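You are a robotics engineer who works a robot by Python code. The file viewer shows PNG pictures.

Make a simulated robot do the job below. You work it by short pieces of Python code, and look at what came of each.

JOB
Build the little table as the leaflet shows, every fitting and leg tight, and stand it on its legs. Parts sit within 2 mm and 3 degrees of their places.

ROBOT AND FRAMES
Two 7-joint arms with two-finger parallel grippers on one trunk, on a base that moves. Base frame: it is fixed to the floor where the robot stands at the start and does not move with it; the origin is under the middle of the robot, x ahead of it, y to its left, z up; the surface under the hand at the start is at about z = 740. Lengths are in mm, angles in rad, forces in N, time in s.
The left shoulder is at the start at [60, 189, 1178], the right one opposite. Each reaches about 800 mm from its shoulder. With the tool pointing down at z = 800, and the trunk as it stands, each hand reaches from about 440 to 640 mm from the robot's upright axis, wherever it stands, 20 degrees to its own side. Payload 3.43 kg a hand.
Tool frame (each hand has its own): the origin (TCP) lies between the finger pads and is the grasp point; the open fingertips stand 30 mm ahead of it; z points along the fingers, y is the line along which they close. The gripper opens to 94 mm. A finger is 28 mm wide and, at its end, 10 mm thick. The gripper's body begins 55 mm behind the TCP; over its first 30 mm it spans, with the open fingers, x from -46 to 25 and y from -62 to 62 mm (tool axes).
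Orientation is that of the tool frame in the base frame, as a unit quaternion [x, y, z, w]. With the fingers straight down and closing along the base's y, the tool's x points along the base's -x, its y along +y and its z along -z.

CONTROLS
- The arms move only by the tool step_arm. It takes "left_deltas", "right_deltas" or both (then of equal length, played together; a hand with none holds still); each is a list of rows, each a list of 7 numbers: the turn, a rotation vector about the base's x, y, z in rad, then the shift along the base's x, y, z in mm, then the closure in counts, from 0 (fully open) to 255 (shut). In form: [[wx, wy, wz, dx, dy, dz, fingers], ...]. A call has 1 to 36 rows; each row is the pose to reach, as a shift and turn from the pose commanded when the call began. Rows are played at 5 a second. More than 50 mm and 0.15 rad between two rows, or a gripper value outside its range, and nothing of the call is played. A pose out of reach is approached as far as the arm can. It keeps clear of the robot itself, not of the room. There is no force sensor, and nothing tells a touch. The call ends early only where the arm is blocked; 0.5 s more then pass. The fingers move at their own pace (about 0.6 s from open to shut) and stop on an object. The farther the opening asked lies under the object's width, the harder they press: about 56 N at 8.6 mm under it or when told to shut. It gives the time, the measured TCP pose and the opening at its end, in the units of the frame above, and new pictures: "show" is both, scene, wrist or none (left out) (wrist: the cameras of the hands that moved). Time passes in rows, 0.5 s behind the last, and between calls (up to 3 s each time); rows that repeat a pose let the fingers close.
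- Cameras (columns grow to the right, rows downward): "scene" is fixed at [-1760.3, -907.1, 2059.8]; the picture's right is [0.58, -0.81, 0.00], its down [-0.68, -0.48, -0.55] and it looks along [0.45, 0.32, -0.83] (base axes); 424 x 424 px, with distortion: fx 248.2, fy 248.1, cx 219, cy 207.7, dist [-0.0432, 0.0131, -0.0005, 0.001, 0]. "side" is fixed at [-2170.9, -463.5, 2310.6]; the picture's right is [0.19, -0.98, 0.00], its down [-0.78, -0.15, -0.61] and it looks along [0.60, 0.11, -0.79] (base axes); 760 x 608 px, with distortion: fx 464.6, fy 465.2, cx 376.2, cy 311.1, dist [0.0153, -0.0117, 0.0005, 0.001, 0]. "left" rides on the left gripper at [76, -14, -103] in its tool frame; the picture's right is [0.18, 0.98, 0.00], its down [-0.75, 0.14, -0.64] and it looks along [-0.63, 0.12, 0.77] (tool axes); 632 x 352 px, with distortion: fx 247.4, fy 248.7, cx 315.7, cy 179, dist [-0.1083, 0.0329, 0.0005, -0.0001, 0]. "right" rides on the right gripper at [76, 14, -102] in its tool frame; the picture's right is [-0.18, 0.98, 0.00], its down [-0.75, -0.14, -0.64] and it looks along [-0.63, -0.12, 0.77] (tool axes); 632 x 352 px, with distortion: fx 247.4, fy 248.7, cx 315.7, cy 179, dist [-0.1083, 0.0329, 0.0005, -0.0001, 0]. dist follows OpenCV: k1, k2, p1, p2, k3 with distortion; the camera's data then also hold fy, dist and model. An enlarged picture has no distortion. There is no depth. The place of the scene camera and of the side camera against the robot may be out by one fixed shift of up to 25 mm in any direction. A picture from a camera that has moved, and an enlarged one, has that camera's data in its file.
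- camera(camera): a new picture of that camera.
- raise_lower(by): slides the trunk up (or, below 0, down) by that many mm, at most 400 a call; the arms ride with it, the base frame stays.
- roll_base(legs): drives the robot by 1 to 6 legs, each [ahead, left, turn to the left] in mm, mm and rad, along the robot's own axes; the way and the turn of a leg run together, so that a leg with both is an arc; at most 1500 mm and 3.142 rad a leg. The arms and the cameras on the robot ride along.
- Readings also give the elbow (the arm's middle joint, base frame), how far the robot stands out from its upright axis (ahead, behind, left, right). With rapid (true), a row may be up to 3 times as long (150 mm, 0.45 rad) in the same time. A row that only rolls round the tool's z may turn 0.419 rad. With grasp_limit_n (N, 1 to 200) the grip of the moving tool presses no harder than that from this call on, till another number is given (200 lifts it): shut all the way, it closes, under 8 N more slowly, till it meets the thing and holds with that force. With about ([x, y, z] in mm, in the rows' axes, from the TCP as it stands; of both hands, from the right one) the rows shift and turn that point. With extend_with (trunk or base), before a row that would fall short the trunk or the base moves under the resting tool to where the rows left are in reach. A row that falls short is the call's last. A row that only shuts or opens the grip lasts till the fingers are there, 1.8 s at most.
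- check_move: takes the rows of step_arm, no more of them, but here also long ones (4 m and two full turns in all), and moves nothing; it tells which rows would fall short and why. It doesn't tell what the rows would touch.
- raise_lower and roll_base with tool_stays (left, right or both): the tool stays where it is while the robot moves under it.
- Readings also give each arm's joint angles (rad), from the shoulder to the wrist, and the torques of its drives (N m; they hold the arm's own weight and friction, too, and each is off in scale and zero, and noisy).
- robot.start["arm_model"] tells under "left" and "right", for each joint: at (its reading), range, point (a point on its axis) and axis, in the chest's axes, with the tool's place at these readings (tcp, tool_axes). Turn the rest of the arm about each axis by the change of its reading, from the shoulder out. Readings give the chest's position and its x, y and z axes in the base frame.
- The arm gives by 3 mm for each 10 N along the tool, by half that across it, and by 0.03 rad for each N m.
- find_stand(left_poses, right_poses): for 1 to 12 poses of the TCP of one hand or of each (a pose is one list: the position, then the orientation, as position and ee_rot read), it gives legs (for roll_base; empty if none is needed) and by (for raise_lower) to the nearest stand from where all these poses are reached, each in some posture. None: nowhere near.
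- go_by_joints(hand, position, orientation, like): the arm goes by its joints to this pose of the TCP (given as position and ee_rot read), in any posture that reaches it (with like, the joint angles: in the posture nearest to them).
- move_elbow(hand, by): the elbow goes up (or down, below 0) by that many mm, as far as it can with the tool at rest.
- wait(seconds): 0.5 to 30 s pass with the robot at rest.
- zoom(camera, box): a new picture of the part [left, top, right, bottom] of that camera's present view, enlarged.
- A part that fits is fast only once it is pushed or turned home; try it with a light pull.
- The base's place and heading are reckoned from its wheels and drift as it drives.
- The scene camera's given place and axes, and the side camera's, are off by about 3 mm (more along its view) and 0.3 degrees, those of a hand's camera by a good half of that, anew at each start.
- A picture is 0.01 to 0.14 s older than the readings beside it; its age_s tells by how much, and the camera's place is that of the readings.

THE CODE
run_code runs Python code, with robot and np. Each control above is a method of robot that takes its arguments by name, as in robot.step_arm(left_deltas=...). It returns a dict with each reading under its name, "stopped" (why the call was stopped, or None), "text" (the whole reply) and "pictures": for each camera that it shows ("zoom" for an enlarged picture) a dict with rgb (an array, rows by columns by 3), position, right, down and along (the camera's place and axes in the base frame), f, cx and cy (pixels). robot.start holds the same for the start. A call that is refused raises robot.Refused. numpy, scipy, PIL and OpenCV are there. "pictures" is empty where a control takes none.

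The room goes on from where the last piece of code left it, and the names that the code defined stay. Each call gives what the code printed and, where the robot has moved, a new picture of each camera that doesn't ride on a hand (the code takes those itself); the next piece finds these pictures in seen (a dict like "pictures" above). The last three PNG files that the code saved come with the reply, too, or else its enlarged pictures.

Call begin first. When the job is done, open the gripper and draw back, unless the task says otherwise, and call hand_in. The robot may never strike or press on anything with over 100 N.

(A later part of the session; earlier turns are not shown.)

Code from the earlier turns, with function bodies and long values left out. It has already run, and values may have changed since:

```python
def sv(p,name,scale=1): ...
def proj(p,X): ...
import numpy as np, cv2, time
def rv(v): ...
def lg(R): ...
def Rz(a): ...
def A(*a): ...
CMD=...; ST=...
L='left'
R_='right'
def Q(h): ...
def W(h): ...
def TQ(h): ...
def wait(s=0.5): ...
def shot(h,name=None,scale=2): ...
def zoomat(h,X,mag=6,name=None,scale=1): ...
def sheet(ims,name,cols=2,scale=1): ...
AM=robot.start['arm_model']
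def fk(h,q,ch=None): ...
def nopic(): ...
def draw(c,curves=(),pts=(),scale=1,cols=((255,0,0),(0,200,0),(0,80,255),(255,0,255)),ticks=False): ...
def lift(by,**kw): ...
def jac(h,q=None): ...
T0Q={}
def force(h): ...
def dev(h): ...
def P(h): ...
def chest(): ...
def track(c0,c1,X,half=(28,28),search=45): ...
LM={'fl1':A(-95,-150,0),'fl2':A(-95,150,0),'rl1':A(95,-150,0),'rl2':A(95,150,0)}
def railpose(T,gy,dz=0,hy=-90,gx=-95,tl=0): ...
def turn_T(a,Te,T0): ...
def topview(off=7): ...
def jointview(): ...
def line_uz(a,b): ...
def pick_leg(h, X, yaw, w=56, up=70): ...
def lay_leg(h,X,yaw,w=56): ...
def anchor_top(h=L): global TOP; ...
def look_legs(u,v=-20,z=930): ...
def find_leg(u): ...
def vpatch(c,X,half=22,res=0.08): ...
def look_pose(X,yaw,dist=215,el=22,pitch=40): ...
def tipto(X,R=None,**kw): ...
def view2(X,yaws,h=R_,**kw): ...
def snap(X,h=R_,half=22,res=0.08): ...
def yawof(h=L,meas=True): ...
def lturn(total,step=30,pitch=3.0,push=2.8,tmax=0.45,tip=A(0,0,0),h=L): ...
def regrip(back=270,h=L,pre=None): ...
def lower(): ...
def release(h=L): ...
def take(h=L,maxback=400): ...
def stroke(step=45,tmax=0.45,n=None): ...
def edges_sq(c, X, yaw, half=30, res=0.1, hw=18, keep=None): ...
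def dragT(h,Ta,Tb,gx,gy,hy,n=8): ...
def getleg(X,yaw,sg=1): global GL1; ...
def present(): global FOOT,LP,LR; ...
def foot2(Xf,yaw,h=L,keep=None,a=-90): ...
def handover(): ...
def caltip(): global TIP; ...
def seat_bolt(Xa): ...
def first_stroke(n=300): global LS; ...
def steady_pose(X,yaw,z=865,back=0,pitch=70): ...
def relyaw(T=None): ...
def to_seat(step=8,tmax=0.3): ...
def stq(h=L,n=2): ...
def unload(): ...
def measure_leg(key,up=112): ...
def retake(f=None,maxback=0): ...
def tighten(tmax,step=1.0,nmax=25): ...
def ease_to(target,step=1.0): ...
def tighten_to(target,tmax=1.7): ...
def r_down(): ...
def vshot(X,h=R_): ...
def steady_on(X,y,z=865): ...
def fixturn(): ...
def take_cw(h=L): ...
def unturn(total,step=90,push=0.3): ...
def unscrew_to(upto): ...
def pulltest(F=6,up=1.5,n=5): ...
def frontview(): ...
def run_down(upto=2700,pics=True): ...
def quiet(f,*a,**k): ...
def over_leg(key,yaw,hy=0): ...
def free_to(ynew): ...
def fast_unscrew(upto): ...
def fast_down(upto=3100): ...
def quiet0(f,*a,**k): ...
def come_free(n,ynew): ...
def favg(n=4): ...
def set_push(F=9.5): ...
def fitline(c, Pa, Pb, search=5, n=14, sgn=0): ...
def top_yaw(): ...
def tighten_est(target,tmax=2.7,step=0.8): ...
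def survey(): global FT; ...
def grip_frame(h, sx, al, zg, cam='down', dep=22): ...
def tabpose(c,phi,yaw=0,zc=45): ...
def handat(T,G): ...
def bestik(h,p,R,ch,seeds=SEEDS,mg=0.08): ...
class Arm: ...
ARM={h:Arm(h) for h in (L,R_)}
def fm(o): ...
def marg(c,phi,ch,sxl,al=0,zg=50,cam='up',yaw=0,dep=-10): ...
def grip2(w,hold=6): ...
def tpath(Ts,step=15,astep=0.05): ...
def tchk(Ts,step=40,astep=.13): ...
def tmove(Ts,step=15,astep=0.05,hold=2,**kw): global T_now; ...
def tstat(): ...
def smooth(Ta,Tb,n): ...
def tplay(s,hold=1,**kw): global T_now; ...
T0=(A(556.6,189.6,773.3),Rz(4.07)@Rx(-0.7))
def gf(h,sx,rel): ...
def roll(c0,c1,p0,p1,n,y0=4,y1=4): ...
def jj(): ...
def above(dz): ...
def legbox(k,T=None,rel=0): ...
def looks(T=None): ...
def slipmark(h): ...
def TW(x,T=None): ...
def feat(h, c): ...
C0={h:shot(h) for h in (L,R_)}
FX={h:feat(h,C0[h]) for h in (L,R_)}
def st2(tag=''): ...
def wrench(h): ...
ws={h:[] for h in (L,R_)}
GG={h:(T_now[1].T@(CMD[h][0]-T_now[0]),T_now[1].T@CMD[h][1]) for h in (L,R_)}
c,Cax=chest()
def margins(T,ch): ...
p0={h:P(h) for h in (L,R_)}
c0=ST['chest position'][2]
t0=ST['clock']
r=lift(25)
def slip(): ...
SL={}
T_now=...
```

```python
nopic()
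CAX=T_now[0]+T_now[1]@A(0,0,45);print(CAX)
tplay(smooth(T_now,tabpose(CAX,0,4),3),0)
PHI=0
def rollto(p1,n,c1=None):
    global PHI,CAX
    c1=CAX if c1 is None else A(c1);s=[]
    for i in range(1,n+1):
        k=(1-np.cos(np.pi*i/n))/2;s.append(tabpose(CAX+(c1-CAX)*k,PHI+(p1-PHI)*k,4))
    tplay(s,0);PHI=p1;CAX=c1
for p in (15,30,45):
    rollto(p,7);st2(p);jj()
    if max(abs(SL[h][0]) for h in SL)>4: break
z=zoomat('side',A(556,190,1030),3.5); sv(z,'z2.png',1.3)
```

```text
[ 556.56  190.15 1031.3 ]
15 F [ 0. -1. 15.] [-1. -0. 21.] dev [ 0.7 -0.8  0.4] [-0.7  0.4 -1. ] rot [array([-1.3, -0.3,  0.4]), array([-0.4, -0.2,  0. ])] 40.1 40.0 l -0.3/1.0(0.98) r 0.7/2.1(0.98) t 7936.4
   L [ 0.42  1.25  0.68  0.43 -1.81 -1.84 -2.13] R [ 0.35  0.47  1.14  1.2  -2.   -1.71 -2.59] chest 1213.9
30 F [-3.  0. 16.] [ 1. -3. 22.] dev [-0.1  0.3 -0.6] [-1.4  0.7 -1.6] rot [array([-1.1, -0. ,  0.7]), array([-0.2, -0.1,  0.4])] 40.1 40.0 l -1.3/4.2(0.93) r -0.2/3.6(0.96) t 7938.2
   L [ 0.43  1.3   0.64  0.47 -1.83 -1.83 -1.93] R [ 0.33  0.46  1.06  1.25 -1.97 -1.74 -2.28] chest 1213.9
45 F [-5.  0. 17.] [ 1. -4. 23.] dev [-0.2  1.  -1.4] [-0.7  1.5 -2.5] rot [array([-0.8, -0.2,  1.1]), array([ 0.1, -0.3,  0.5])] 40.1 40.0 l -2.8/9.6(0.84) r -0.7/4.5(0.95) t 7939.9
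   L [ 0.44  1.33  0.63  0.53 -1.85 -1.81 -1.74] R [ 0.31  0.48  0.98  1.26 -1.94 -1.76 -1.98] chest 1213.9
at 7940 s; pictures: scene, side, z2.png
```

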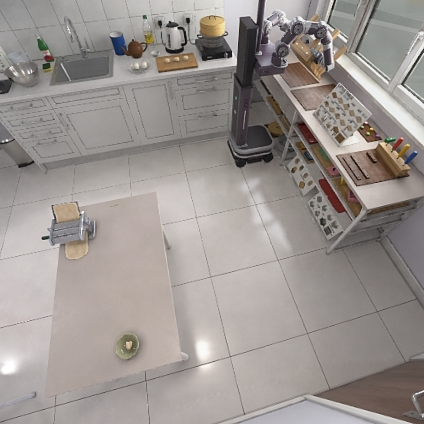

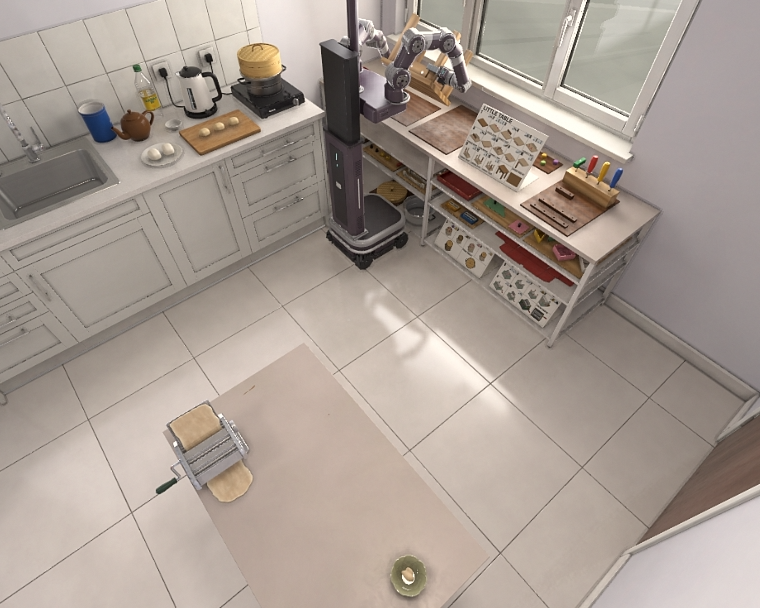

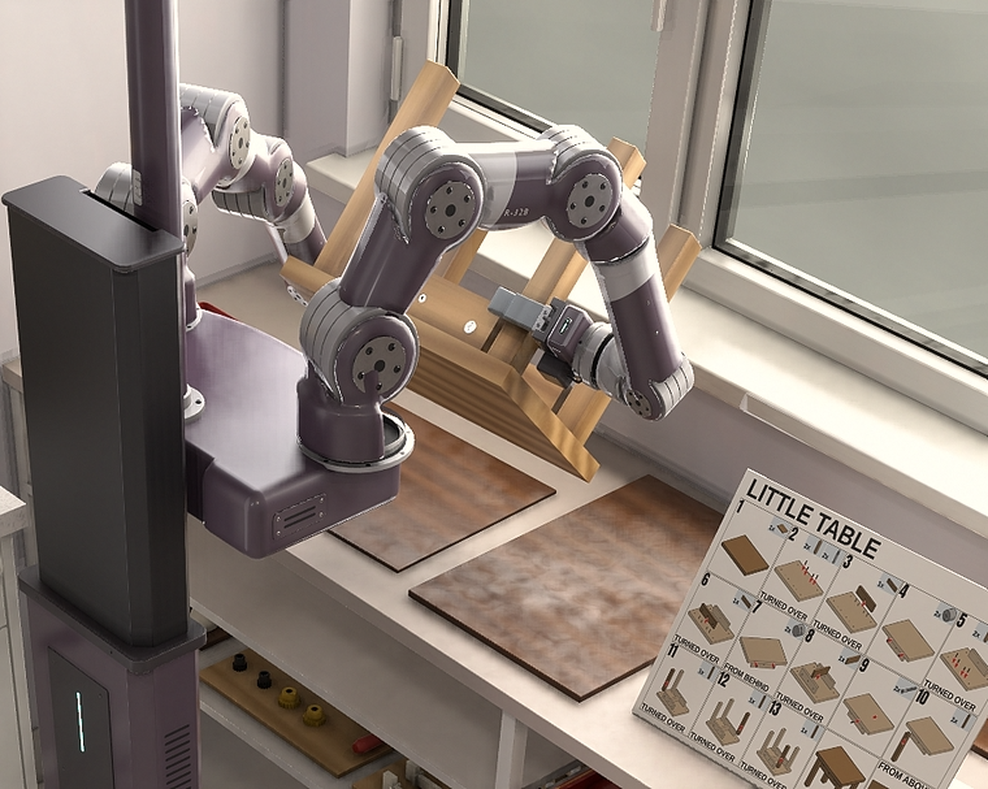

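```python
nopic()
cs={h:shot(h) for h in (L,R_)}
def edg(c): return cv2.Canny(cv2.GaussianBlur(cv2.resize(c['rgb'],None,fx=1.5,fy=1.5,interpolation=cv2.INTER_CUBIC),(0,0),1.5),25,60)>0
def cmpim(h,c):
    im=cv2.resize(c['rgb'],None,fx=1.5,fy=1.5,interpolation=cv2.INTER_CUBIC);im[edg(C0[h])]=(255,0,0);return im
sheet([cmpim(h,cs[h]) for h in (L,R_)]+[draw(cs[h],[legbox(k,T_now) for k in LM],scale=1.5) for h in (L,R_)],'z1.png',2)
```

```text
at 7940 s; pictures: z1.png
```

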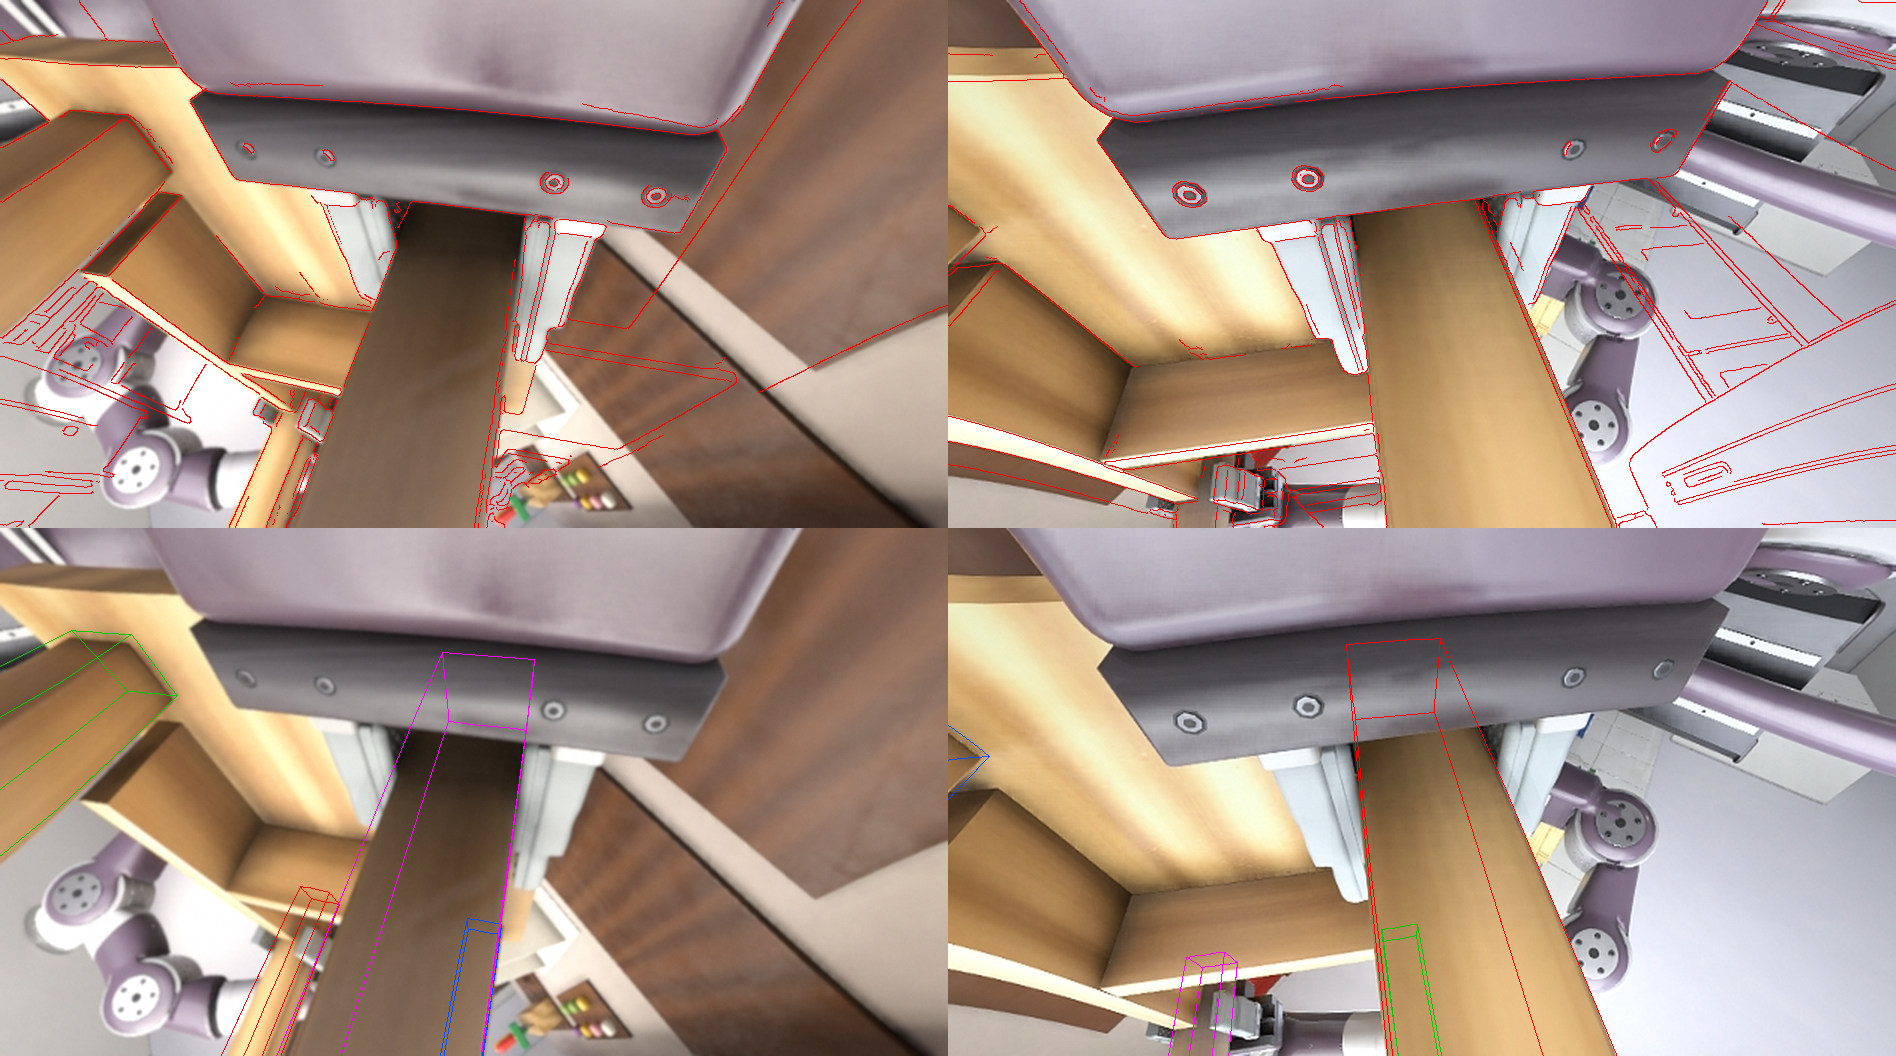

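```python
nopic()
def st3(tag=''):
    print(tag,'F',force(L).round(0),force(R_).round(0),'dev',dev(L).round(1),dev(R_).round(1),'rot',[np.degrees(lg(Q(h)@CMD[h][1].T)).round(1) for h in (L,R_)],W(L),W(R_),'t',ST['clock']);jj()
def cmp2(name='z1.png'): sheet([cmpim(h,shot(h)) for h in (L,R_)],name,2)
for p in (67.5,90):
    rollto(p,9);st3(p)
cmp2();z=zoomat('side',A(556,190,1030),3.5); sv(z,'z2.png',1.3)
```

```text
67.5 F [-11.  -1.  21.] [ 6. -1. 22.] dev [0.9 1.6 0.1] [-1.4  1.2 -1. ] rot [array([-0.6, -0.3,  1.1]), array([-0.1, -0.3,  0.4])] 40.1 40.0 t 7942.1
   L [ 0.46  1.31  0.67  0.64 -1.89 -1.78 -1.48] R [ 0.28  0.56  0.85  1.24 -1.89 -1.77 -1.5 ] chest 1213.9
90 F [-10.   1.  18.] [ 1. -1. 25.] dev [ 1.2 -0.2 -1.2] [-0.8  1.4 -2.3] rot [array([ 0.2, -0.2,  1.4]), array([ 0.4, -0.2,  0.3])] 40.1 40.0 t 7944.3
   L [ 0.5   1.24  0.73  0.79 -1.95 -1.73 -1.22] R [ 0.26  0.69  0.71  1.16 -1.83 -1.78 -1.03] chest 1213.9
at 7944 s; pictures: scene, side, z1.png, z2.png
```

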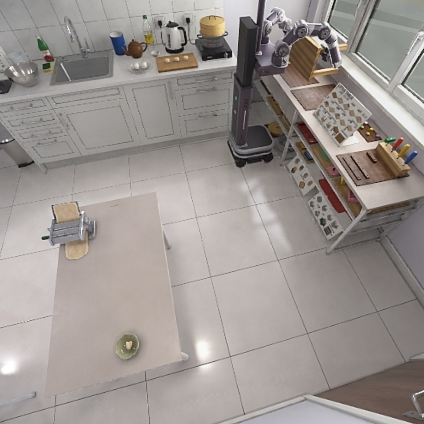

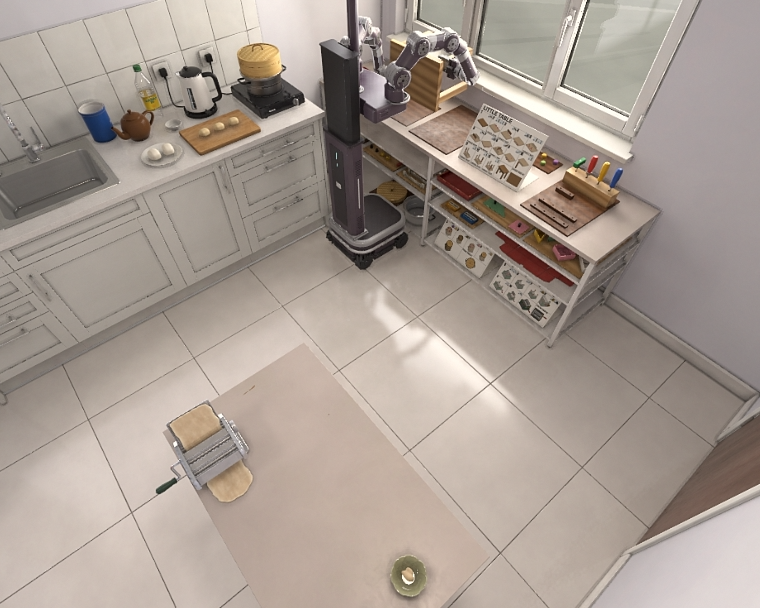

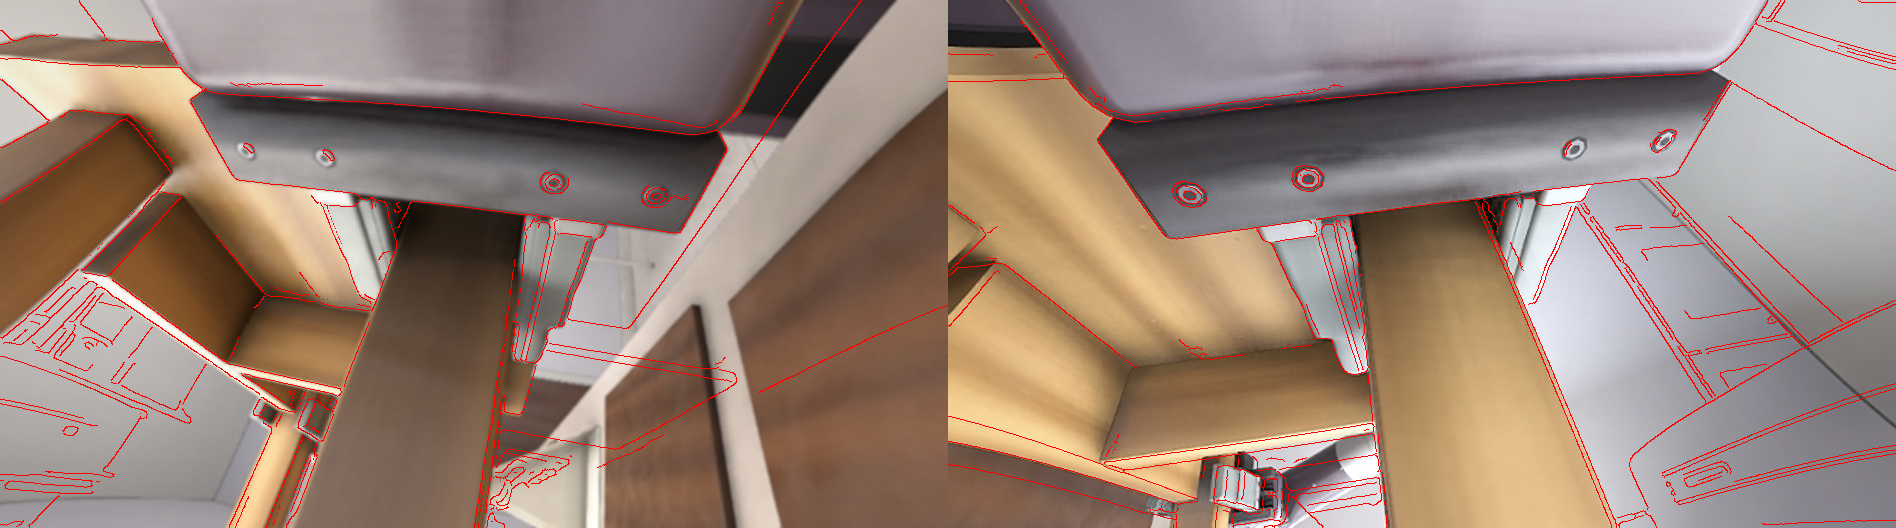

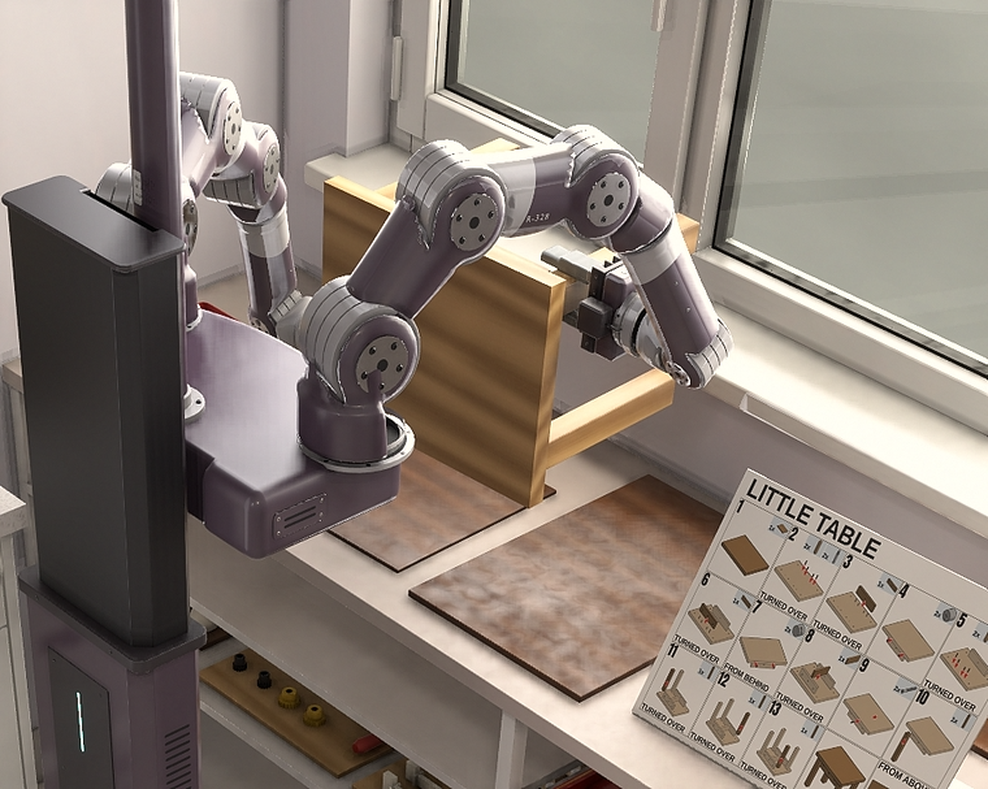

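```python
nopic()
for p in (112.5,135):
    rollto(p,9);st3(p)
cmp2();z=zoomat('side',A(556,190,980),3.5); sv(z,'z2.png',1.3)
```

```text
112.5 F [-10.  -1.  20.] [ 2. -0. 25.] dev [ 0.5  0.8 -3.4] [-1.1  1.  -1. ] rot [array([ 0.4, -0.2,  0.9]), array([ 0.6, -0.3,  0.2])] 40.1 40.0 t 7946.4
   L [ 0.54  1.14  0.79  0.96 -2.   -1.69 -0.96] R [ 0.23  0.85  0.58  1.07 -1.79 -1.77 -0.57] chest 1213.9
135 F [-10.  -0.  16.] [ 0.  1. 26.] dev [ 1.1  0.9 -1.4] [-0.4  0.5  0.1] rot [array([ 0.3, -0.2, -0.1]), array([ 0.5, -0.4, -0. ])] 40.1 40.0 t 7948.7
   L [ 0.57  1.02  0.82  1.14 -2.06 -1.66 -0.65] R [ 0.22  1.03  0.46  0.97 -1.76 -1.76 -0.13] chest 1213.9
at 7949 s; pictures: scene, side, z1.png, z2.png
```

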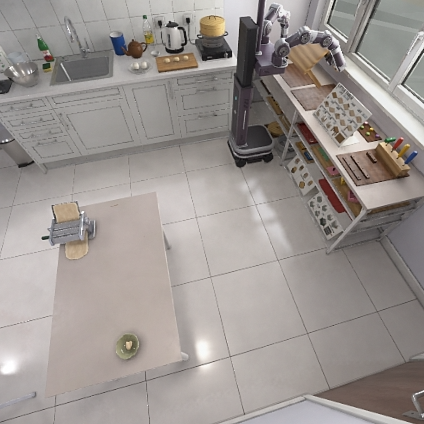

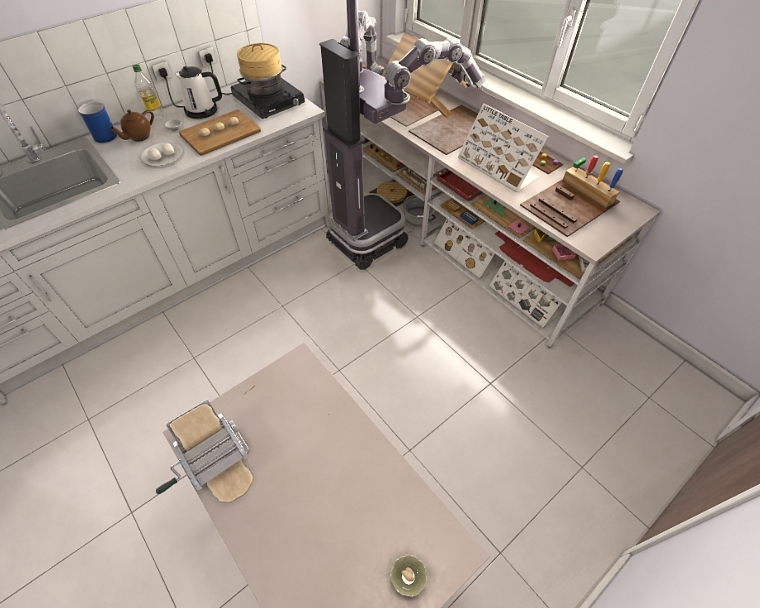

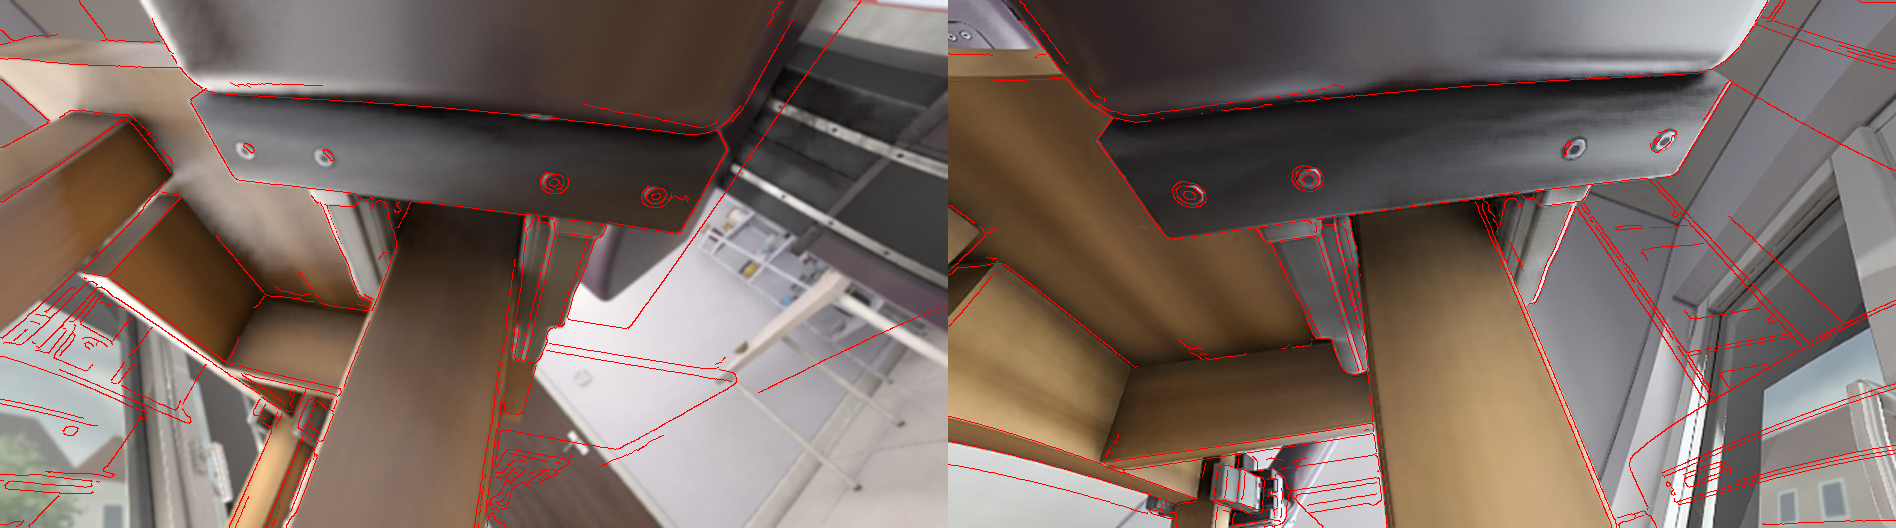

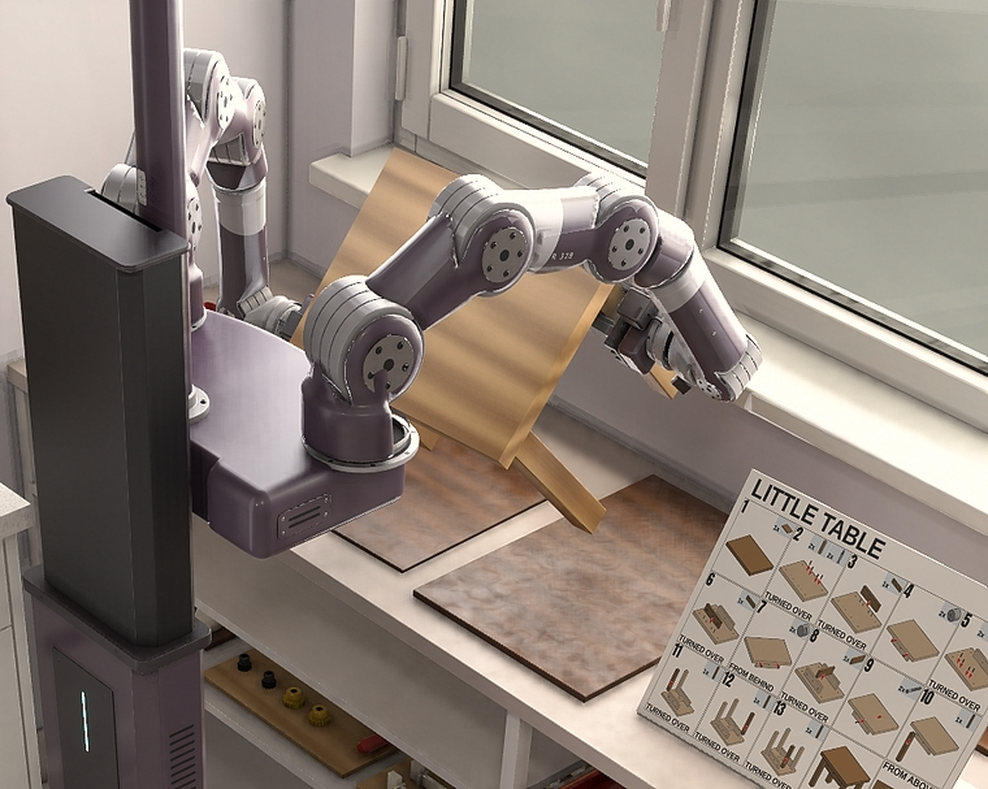

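```python
nopic()
for p in (157.5,180):
    rollto(p,9);st3(p)
cmp2();z=zoomat('side',A(556,190,980),3.5); sv(z,'z2.png',1.3)
```

```text
157.5 F [-6. -1. 14.] [-5.  3. 28.] dev [ 0.7 -0.3 -2.9] [ 1.1  0.1 -0.6] rot [array([ 0.3,  0. , -0.2]), array([ 0.7, -0.1, -0.2])] 40.1 40.0 t 7951.0
   L [ 0.61  0.89  0.83  1.32 -2.1  -1.62 -0.31] R [ 0.21  1.21  0.35  0.88 -1.74 -1.75  0.28] chest 1213.9
180 F [-5. -1. 15.] [-6.  2. 27.] dev [ 1.4  1.3 -0.9] [ 0.6  0.9 -1.2] rot [array([ 0. , -0.1, -0.5]), array([ 0.6, -0.2, -0.5])] 40.1 40.0 t 7953.0
   L [ 0.62  0.78  0.79  1.48 -2.12 -1.62  0.07] R [ 0.21  1.35  0.28  0.83 -1.75 -1.73  0.66] chest 1213.9
at 7953 s; pictures: scene, side, z1.png, z2.png
```

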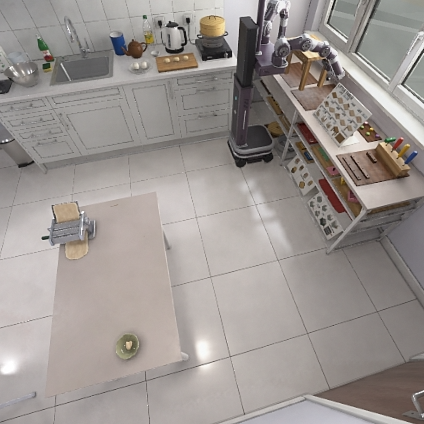

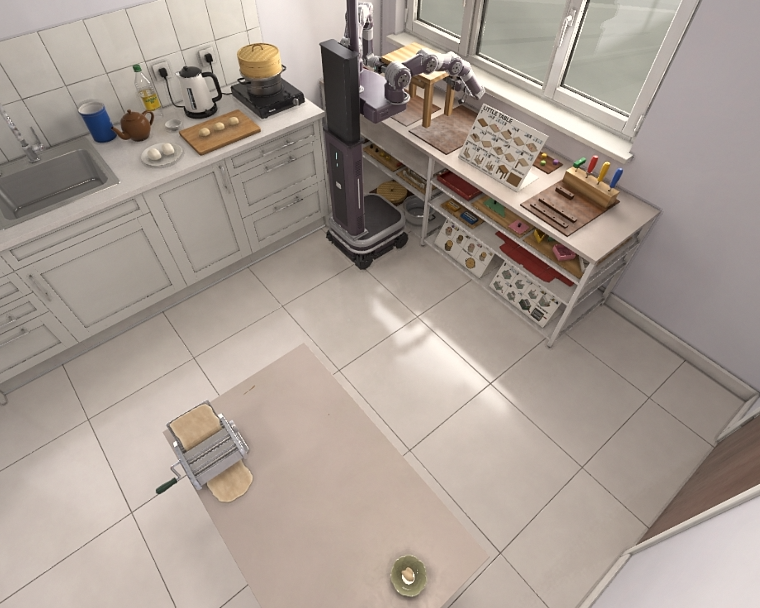

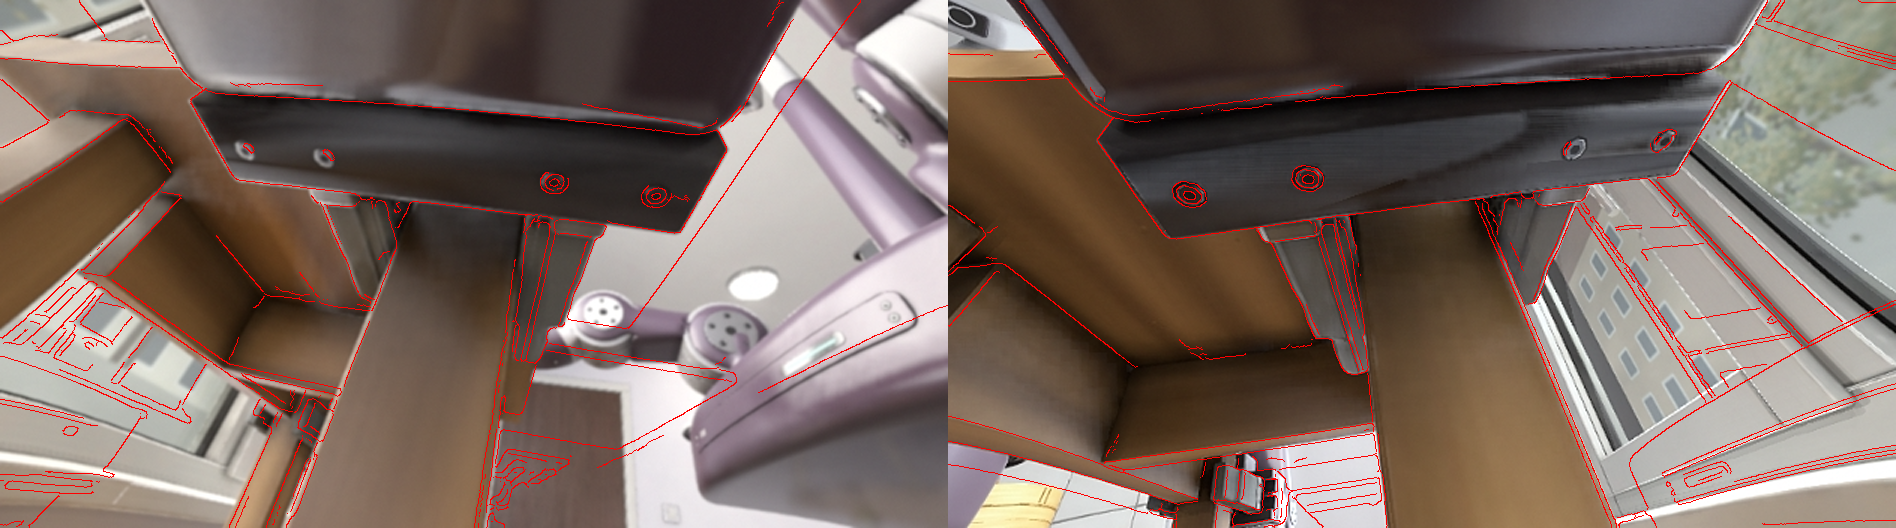

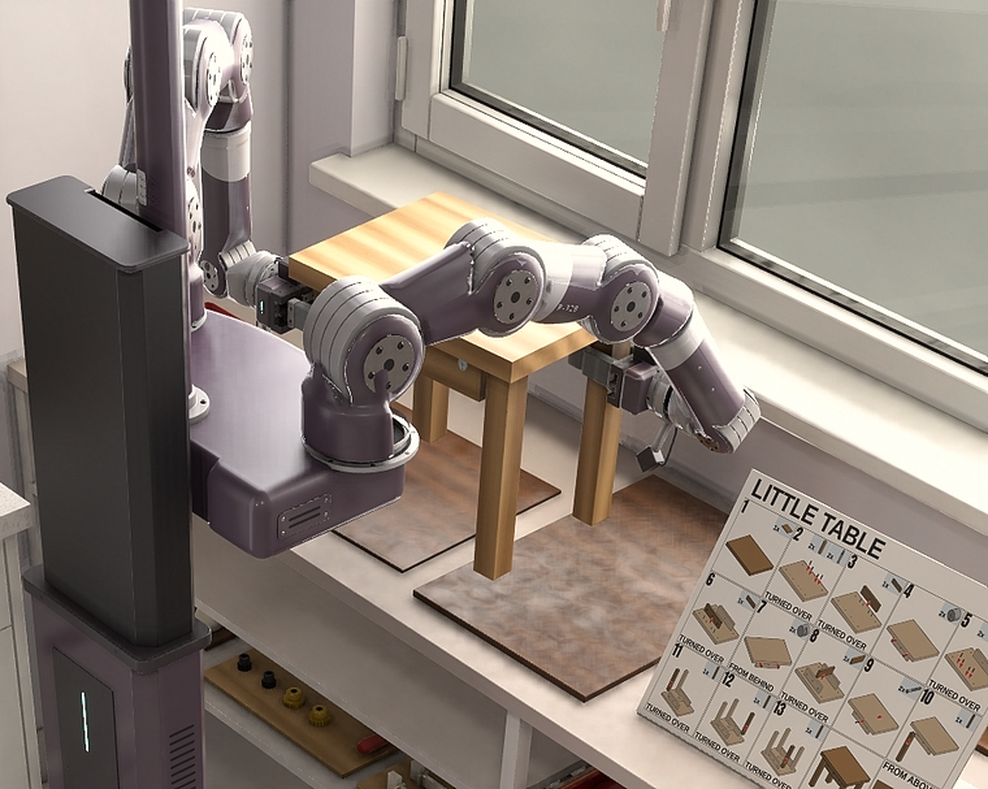

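```python
nopic()
MATC=A([(743,608),(760,193),(458,181),(440,597)])
def matmargin(c,yaw):
    T=tabpose(A(c[0],c[1],970),180,yaw);m=1e9
    for sx in (-1,1):
        for sy in (-1,1):
            p=(T[0]+T[1]@A(113*sx,168*sy,269))[:2]
            m=min(m,cv2.pointPolygonTest(MATC.astype(np.float32),(float(p[0]),float(p[1])),True))
    return m
c,Cax=chest()
print(A(AM[L]['range']).T)
for (u,v,yaw) in [(572,362,4),(580,370,4),(590,372,4),(585,375,7),(590,378,9),(600,380,4)]:
    for dz in (185,245):
        T=tabpose(A(u,v,970),180,yaw);ch=(A(c[0],c[1],970+dz),Cax)
        o=margins(T,ch);w=[]
        for h in (L,R_):
            p,R=handat(T,GG[h]);s=ARM[h].solve(p-R[:,2]*75,R,ch,n=24);w.append(s[0] if s else (-9,0,None))
        print(u,v,yaw,dz,'mat %.0f'%matmargin((u,v),yaw),fm(o),'out',fm(w))
```

```text
[[-2.25 -0.31 -0.45  0.03 -2.86 -2.01 -3.  ]
 [ 2.25  2.71  1.66  2.57  2.86  0.96  3.  ]]
572 362 4 185 mat 4  0.14(6)/ 0.50(6) out -0.08(6)/ 0.40(6)
572 362 4 245 mat 4  0.15(6)/ 0.50(6) out -0.11(6)/ 0.40(6)
580 370 4 185 mat 13  0.11(6)/ 0.51(6) out -0.12(6)/ 0.41(6)
580 370 4 245 mat 13  0.11(6)/ 0.41(4) out -0.17(6)/ 0.40(6)
590 372 4 185 mat 14  0.09(6)/ 0.51(6) out -0.14(6)/ 0.41(6)
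590 372 4 245 mat 14  0.09(6)/-9.00(0) out -0.21(6)/-9.00(0)
585 375 7 185 mat 9  0.14(6)/ 0.45(4) out -0.07(6)/ 0.38(6)
585 375 7 245 mat 9  0.15(6)/-9.00(0) out -0.09(6)/-9.00(0)
590 378 9 185 mat 9  0.17(6)/-9.00(0) out -0.03(6)/-9.00(0)
590 378 9 245 mat 9  0.17(6)/-9.00(0) out -0.05(6)/-9.00(0)
600 380 4 185 mat 22  0.06(6)/ 0.47(3) out -0.20(6)/ 0.42(6)
600 380 4 245 mat 22  0.05(6)/-9.00(0) out -9.00(0)/-9.00(0)
at 7953 s; pictures: none, as the robot has not moved
```

```python
nopic()
ch=(A(c[0],c[1],1155),Cax)
for (u,v,yaw) in [(578,369,5)]:
    T=tabpose(A(u,v,970),180,yaw);print('mat',matmargin((u,v),yaw),fm(margins(T,ch)))
    p,R=handat(T,GG[L]);print(p,R[:,2])
    for dn,pit,yw,out in [(0,0,0,0),(40,0,0,0),(40,15,0,0),(40,15,0,40),(40,15,0,80),(40,25,0,80),(40,0,10,80),(40,15,10,80),(40,25,10,100),(40,30,20,110)]:
        R2=Rz(yw)@rv(T[1]@A(-1,0,0)*np.radians(pit))@R;p2=p-A(0,0,dn)-R[:,2]*out
        s=ARM[L].solve(p2,R2,ch,n=24);print(dn,pit,yw,out,R2[:,2].round(2),fm([s[0]]) if s else None,s[0][2].round(2) if s else '')
```

```text
mat 7.73065055489197  0.13(6)/ 0.50(6)
[471.33 500.16 964.4 ] [ 0.1  -0.99  0.  ]
0 0 0 0 [ 0.1  -0.99  0.  ]  0.13(6) [ 0.91  1.46 -0.25  1.51 -2.33 -1.88  0.3 ]
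40 0 0 0 [ 0.1  -0.99  0.  ]  0.14(6) [ 0.91  1.58 -0.25  1.4  -2.34 -1.87  0.29]
40 15 0 0 [ 0.1  -0.96 -0.26]  0.39(6) [ 0.9   1.28  0.02  1.42 -2.4  -1.62  0.28]
40 15 0 40 [ 0.1  -0.96 -0.26]  0.29(6) [ 0.96  1.43 -0.16  1.34 -2.45 -1.72  0.34]
40 15 0 80 [ 0.1  -0.96 -0.26]  0.16(6) [ 1.01  1.55 -0.25  1.16 -2.47 -1.85  0.41]
40 25 0 80 [ 0.1  -0.9  -0.42]  0.33(5) [ 1.    1.26  0.11  1.11 -2.53 -1.67  0.39]
40 0 10 80 [ 0.27 -0.96  0.  ]  0.03(6) [ 1.07  1.67 -0.25  1.13 -2.27 -1.98  0.44]
40 15 10 80 [ 0.27 -0.93 -0.26]  0.29(6) [ 1.06  1.44 -0.16  1.29 -2.38 -1.72  0.39]
40 25 10 100 [ 0.25 -0.87 -0.42]  0.40(6) [ 1.07  1.28  0.02  1.21 -2.45 -1.61  0.42]
40 30 20 110 [ 0.38 -0.78 -0.5 ]  0.49(5) [ 1.11  1.15  0.11  1.32 -2.37 -1.43  0.43]
at 7953 s; pictures: none, as the robot has not moved
```

```python
nopic()
T=tabpose(A(578,369,970),180,5);p,R=handat(T,GG[L]);R2=rv(T[1]@A(-1,0,0)*np.radians(25))@R;p2=p-A(0,0,40)-R[:,2]*90
cur=[]
for (pp,RR) in ((p,R),(p2,R2)):
    q=ARM[L].solve(pp,RR,ch,n=24)[0][2];_,_,pts=fk(L,q,ch);print(np.array(pts).round(0));cur.append(np.array(pts+[pp]))
grid=[A([(380,v,740),(870,v,740)]) for v in (600,700,800,900,1000)]
zs=[zoomat('side',A(500,700,900),3.0),zoomat('scene',A(500,600,900),3.0)]
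sheet([draw(z,cur+grid,scale=1.3 if i==0 else 1.8) for i,z in enumerate(zs)],'z1.png',2)
```

```text
[[ 168.  337. 1055.]
 [ 169.  337. 1155.]
 [ 265.  462. 1172.]
 [ 363.  590. 1196.]
 [ 404.  643. 1131.]
 [ 450.  704.  964.]
 [ 457.  634.  964.]]
[[ 168.  337. 1055.]
 [ 169.  337. 1155.]
 [ 251.  469. 1187.]
 [ 338.  606. 1198.]
 [ 381.  675. 1153.]
 [ 442.  774. 1010.]
 [ 449.  711.  981.]]
at 7953 s; pictures: z1.png
```

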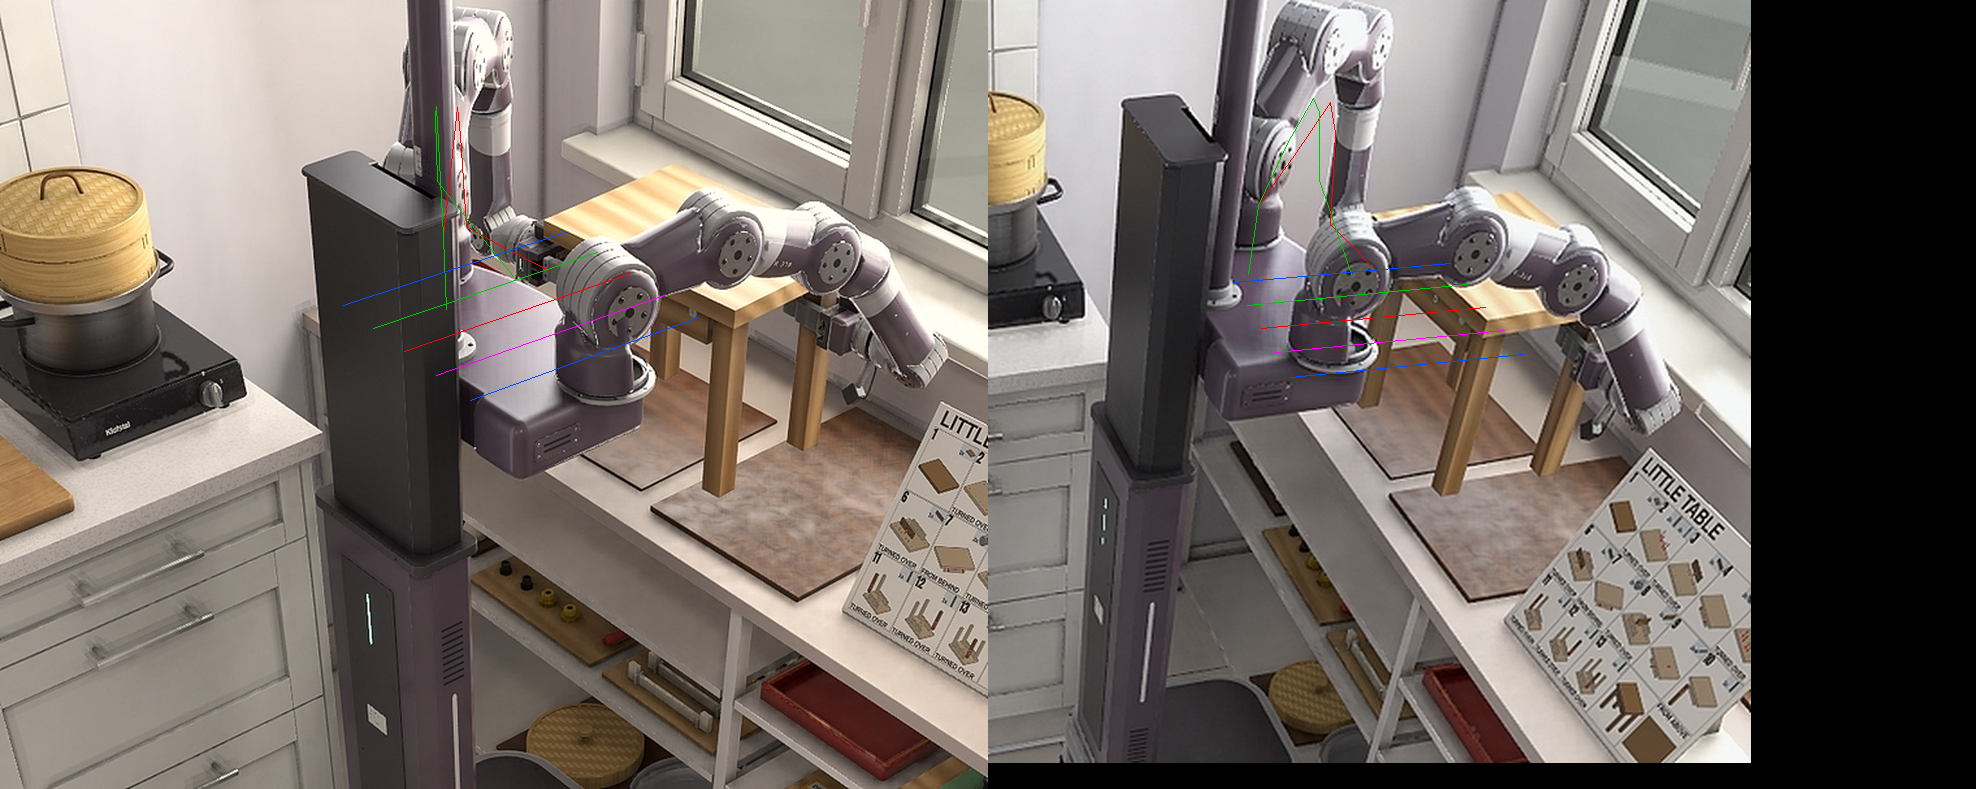

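```python
nopic()
Tm=tabpose(A(578,369,CAX[2]),180,5)
s=smooth(T_now,Tm,20)
tplay(s,0);st3('over mat')
cmp2();z=zoomat('side',A(570,330,900),3.5); sv(dict(rgb=draw(z,[legbox(k,T_now) for k in LM]+[np.c_[np.r_[MATC,MATC[:1]],[746]*5]],scale=1.3)),'z2.png',1)
```

```text
over mat F [-3. -4. 21.] [-4.  2. 29.] dev [-0.3  0.7 -0.5] [ 0.   1.  -1.6] rot [array([-0.2, -0.2, -0.5]), array([ 1. , -0.1, -0.3])] 39.8 40.0 t 7958.1
   L [ 0.91  1.11  0.48  1.04 -2.32 -1.94  0.36] R [-0.14  1.48  0.18  0.68 -1.5  -1.52  0.79] chest 1212.9
at 7958 s; pictures: scene, side, z1.png, z2.png
```

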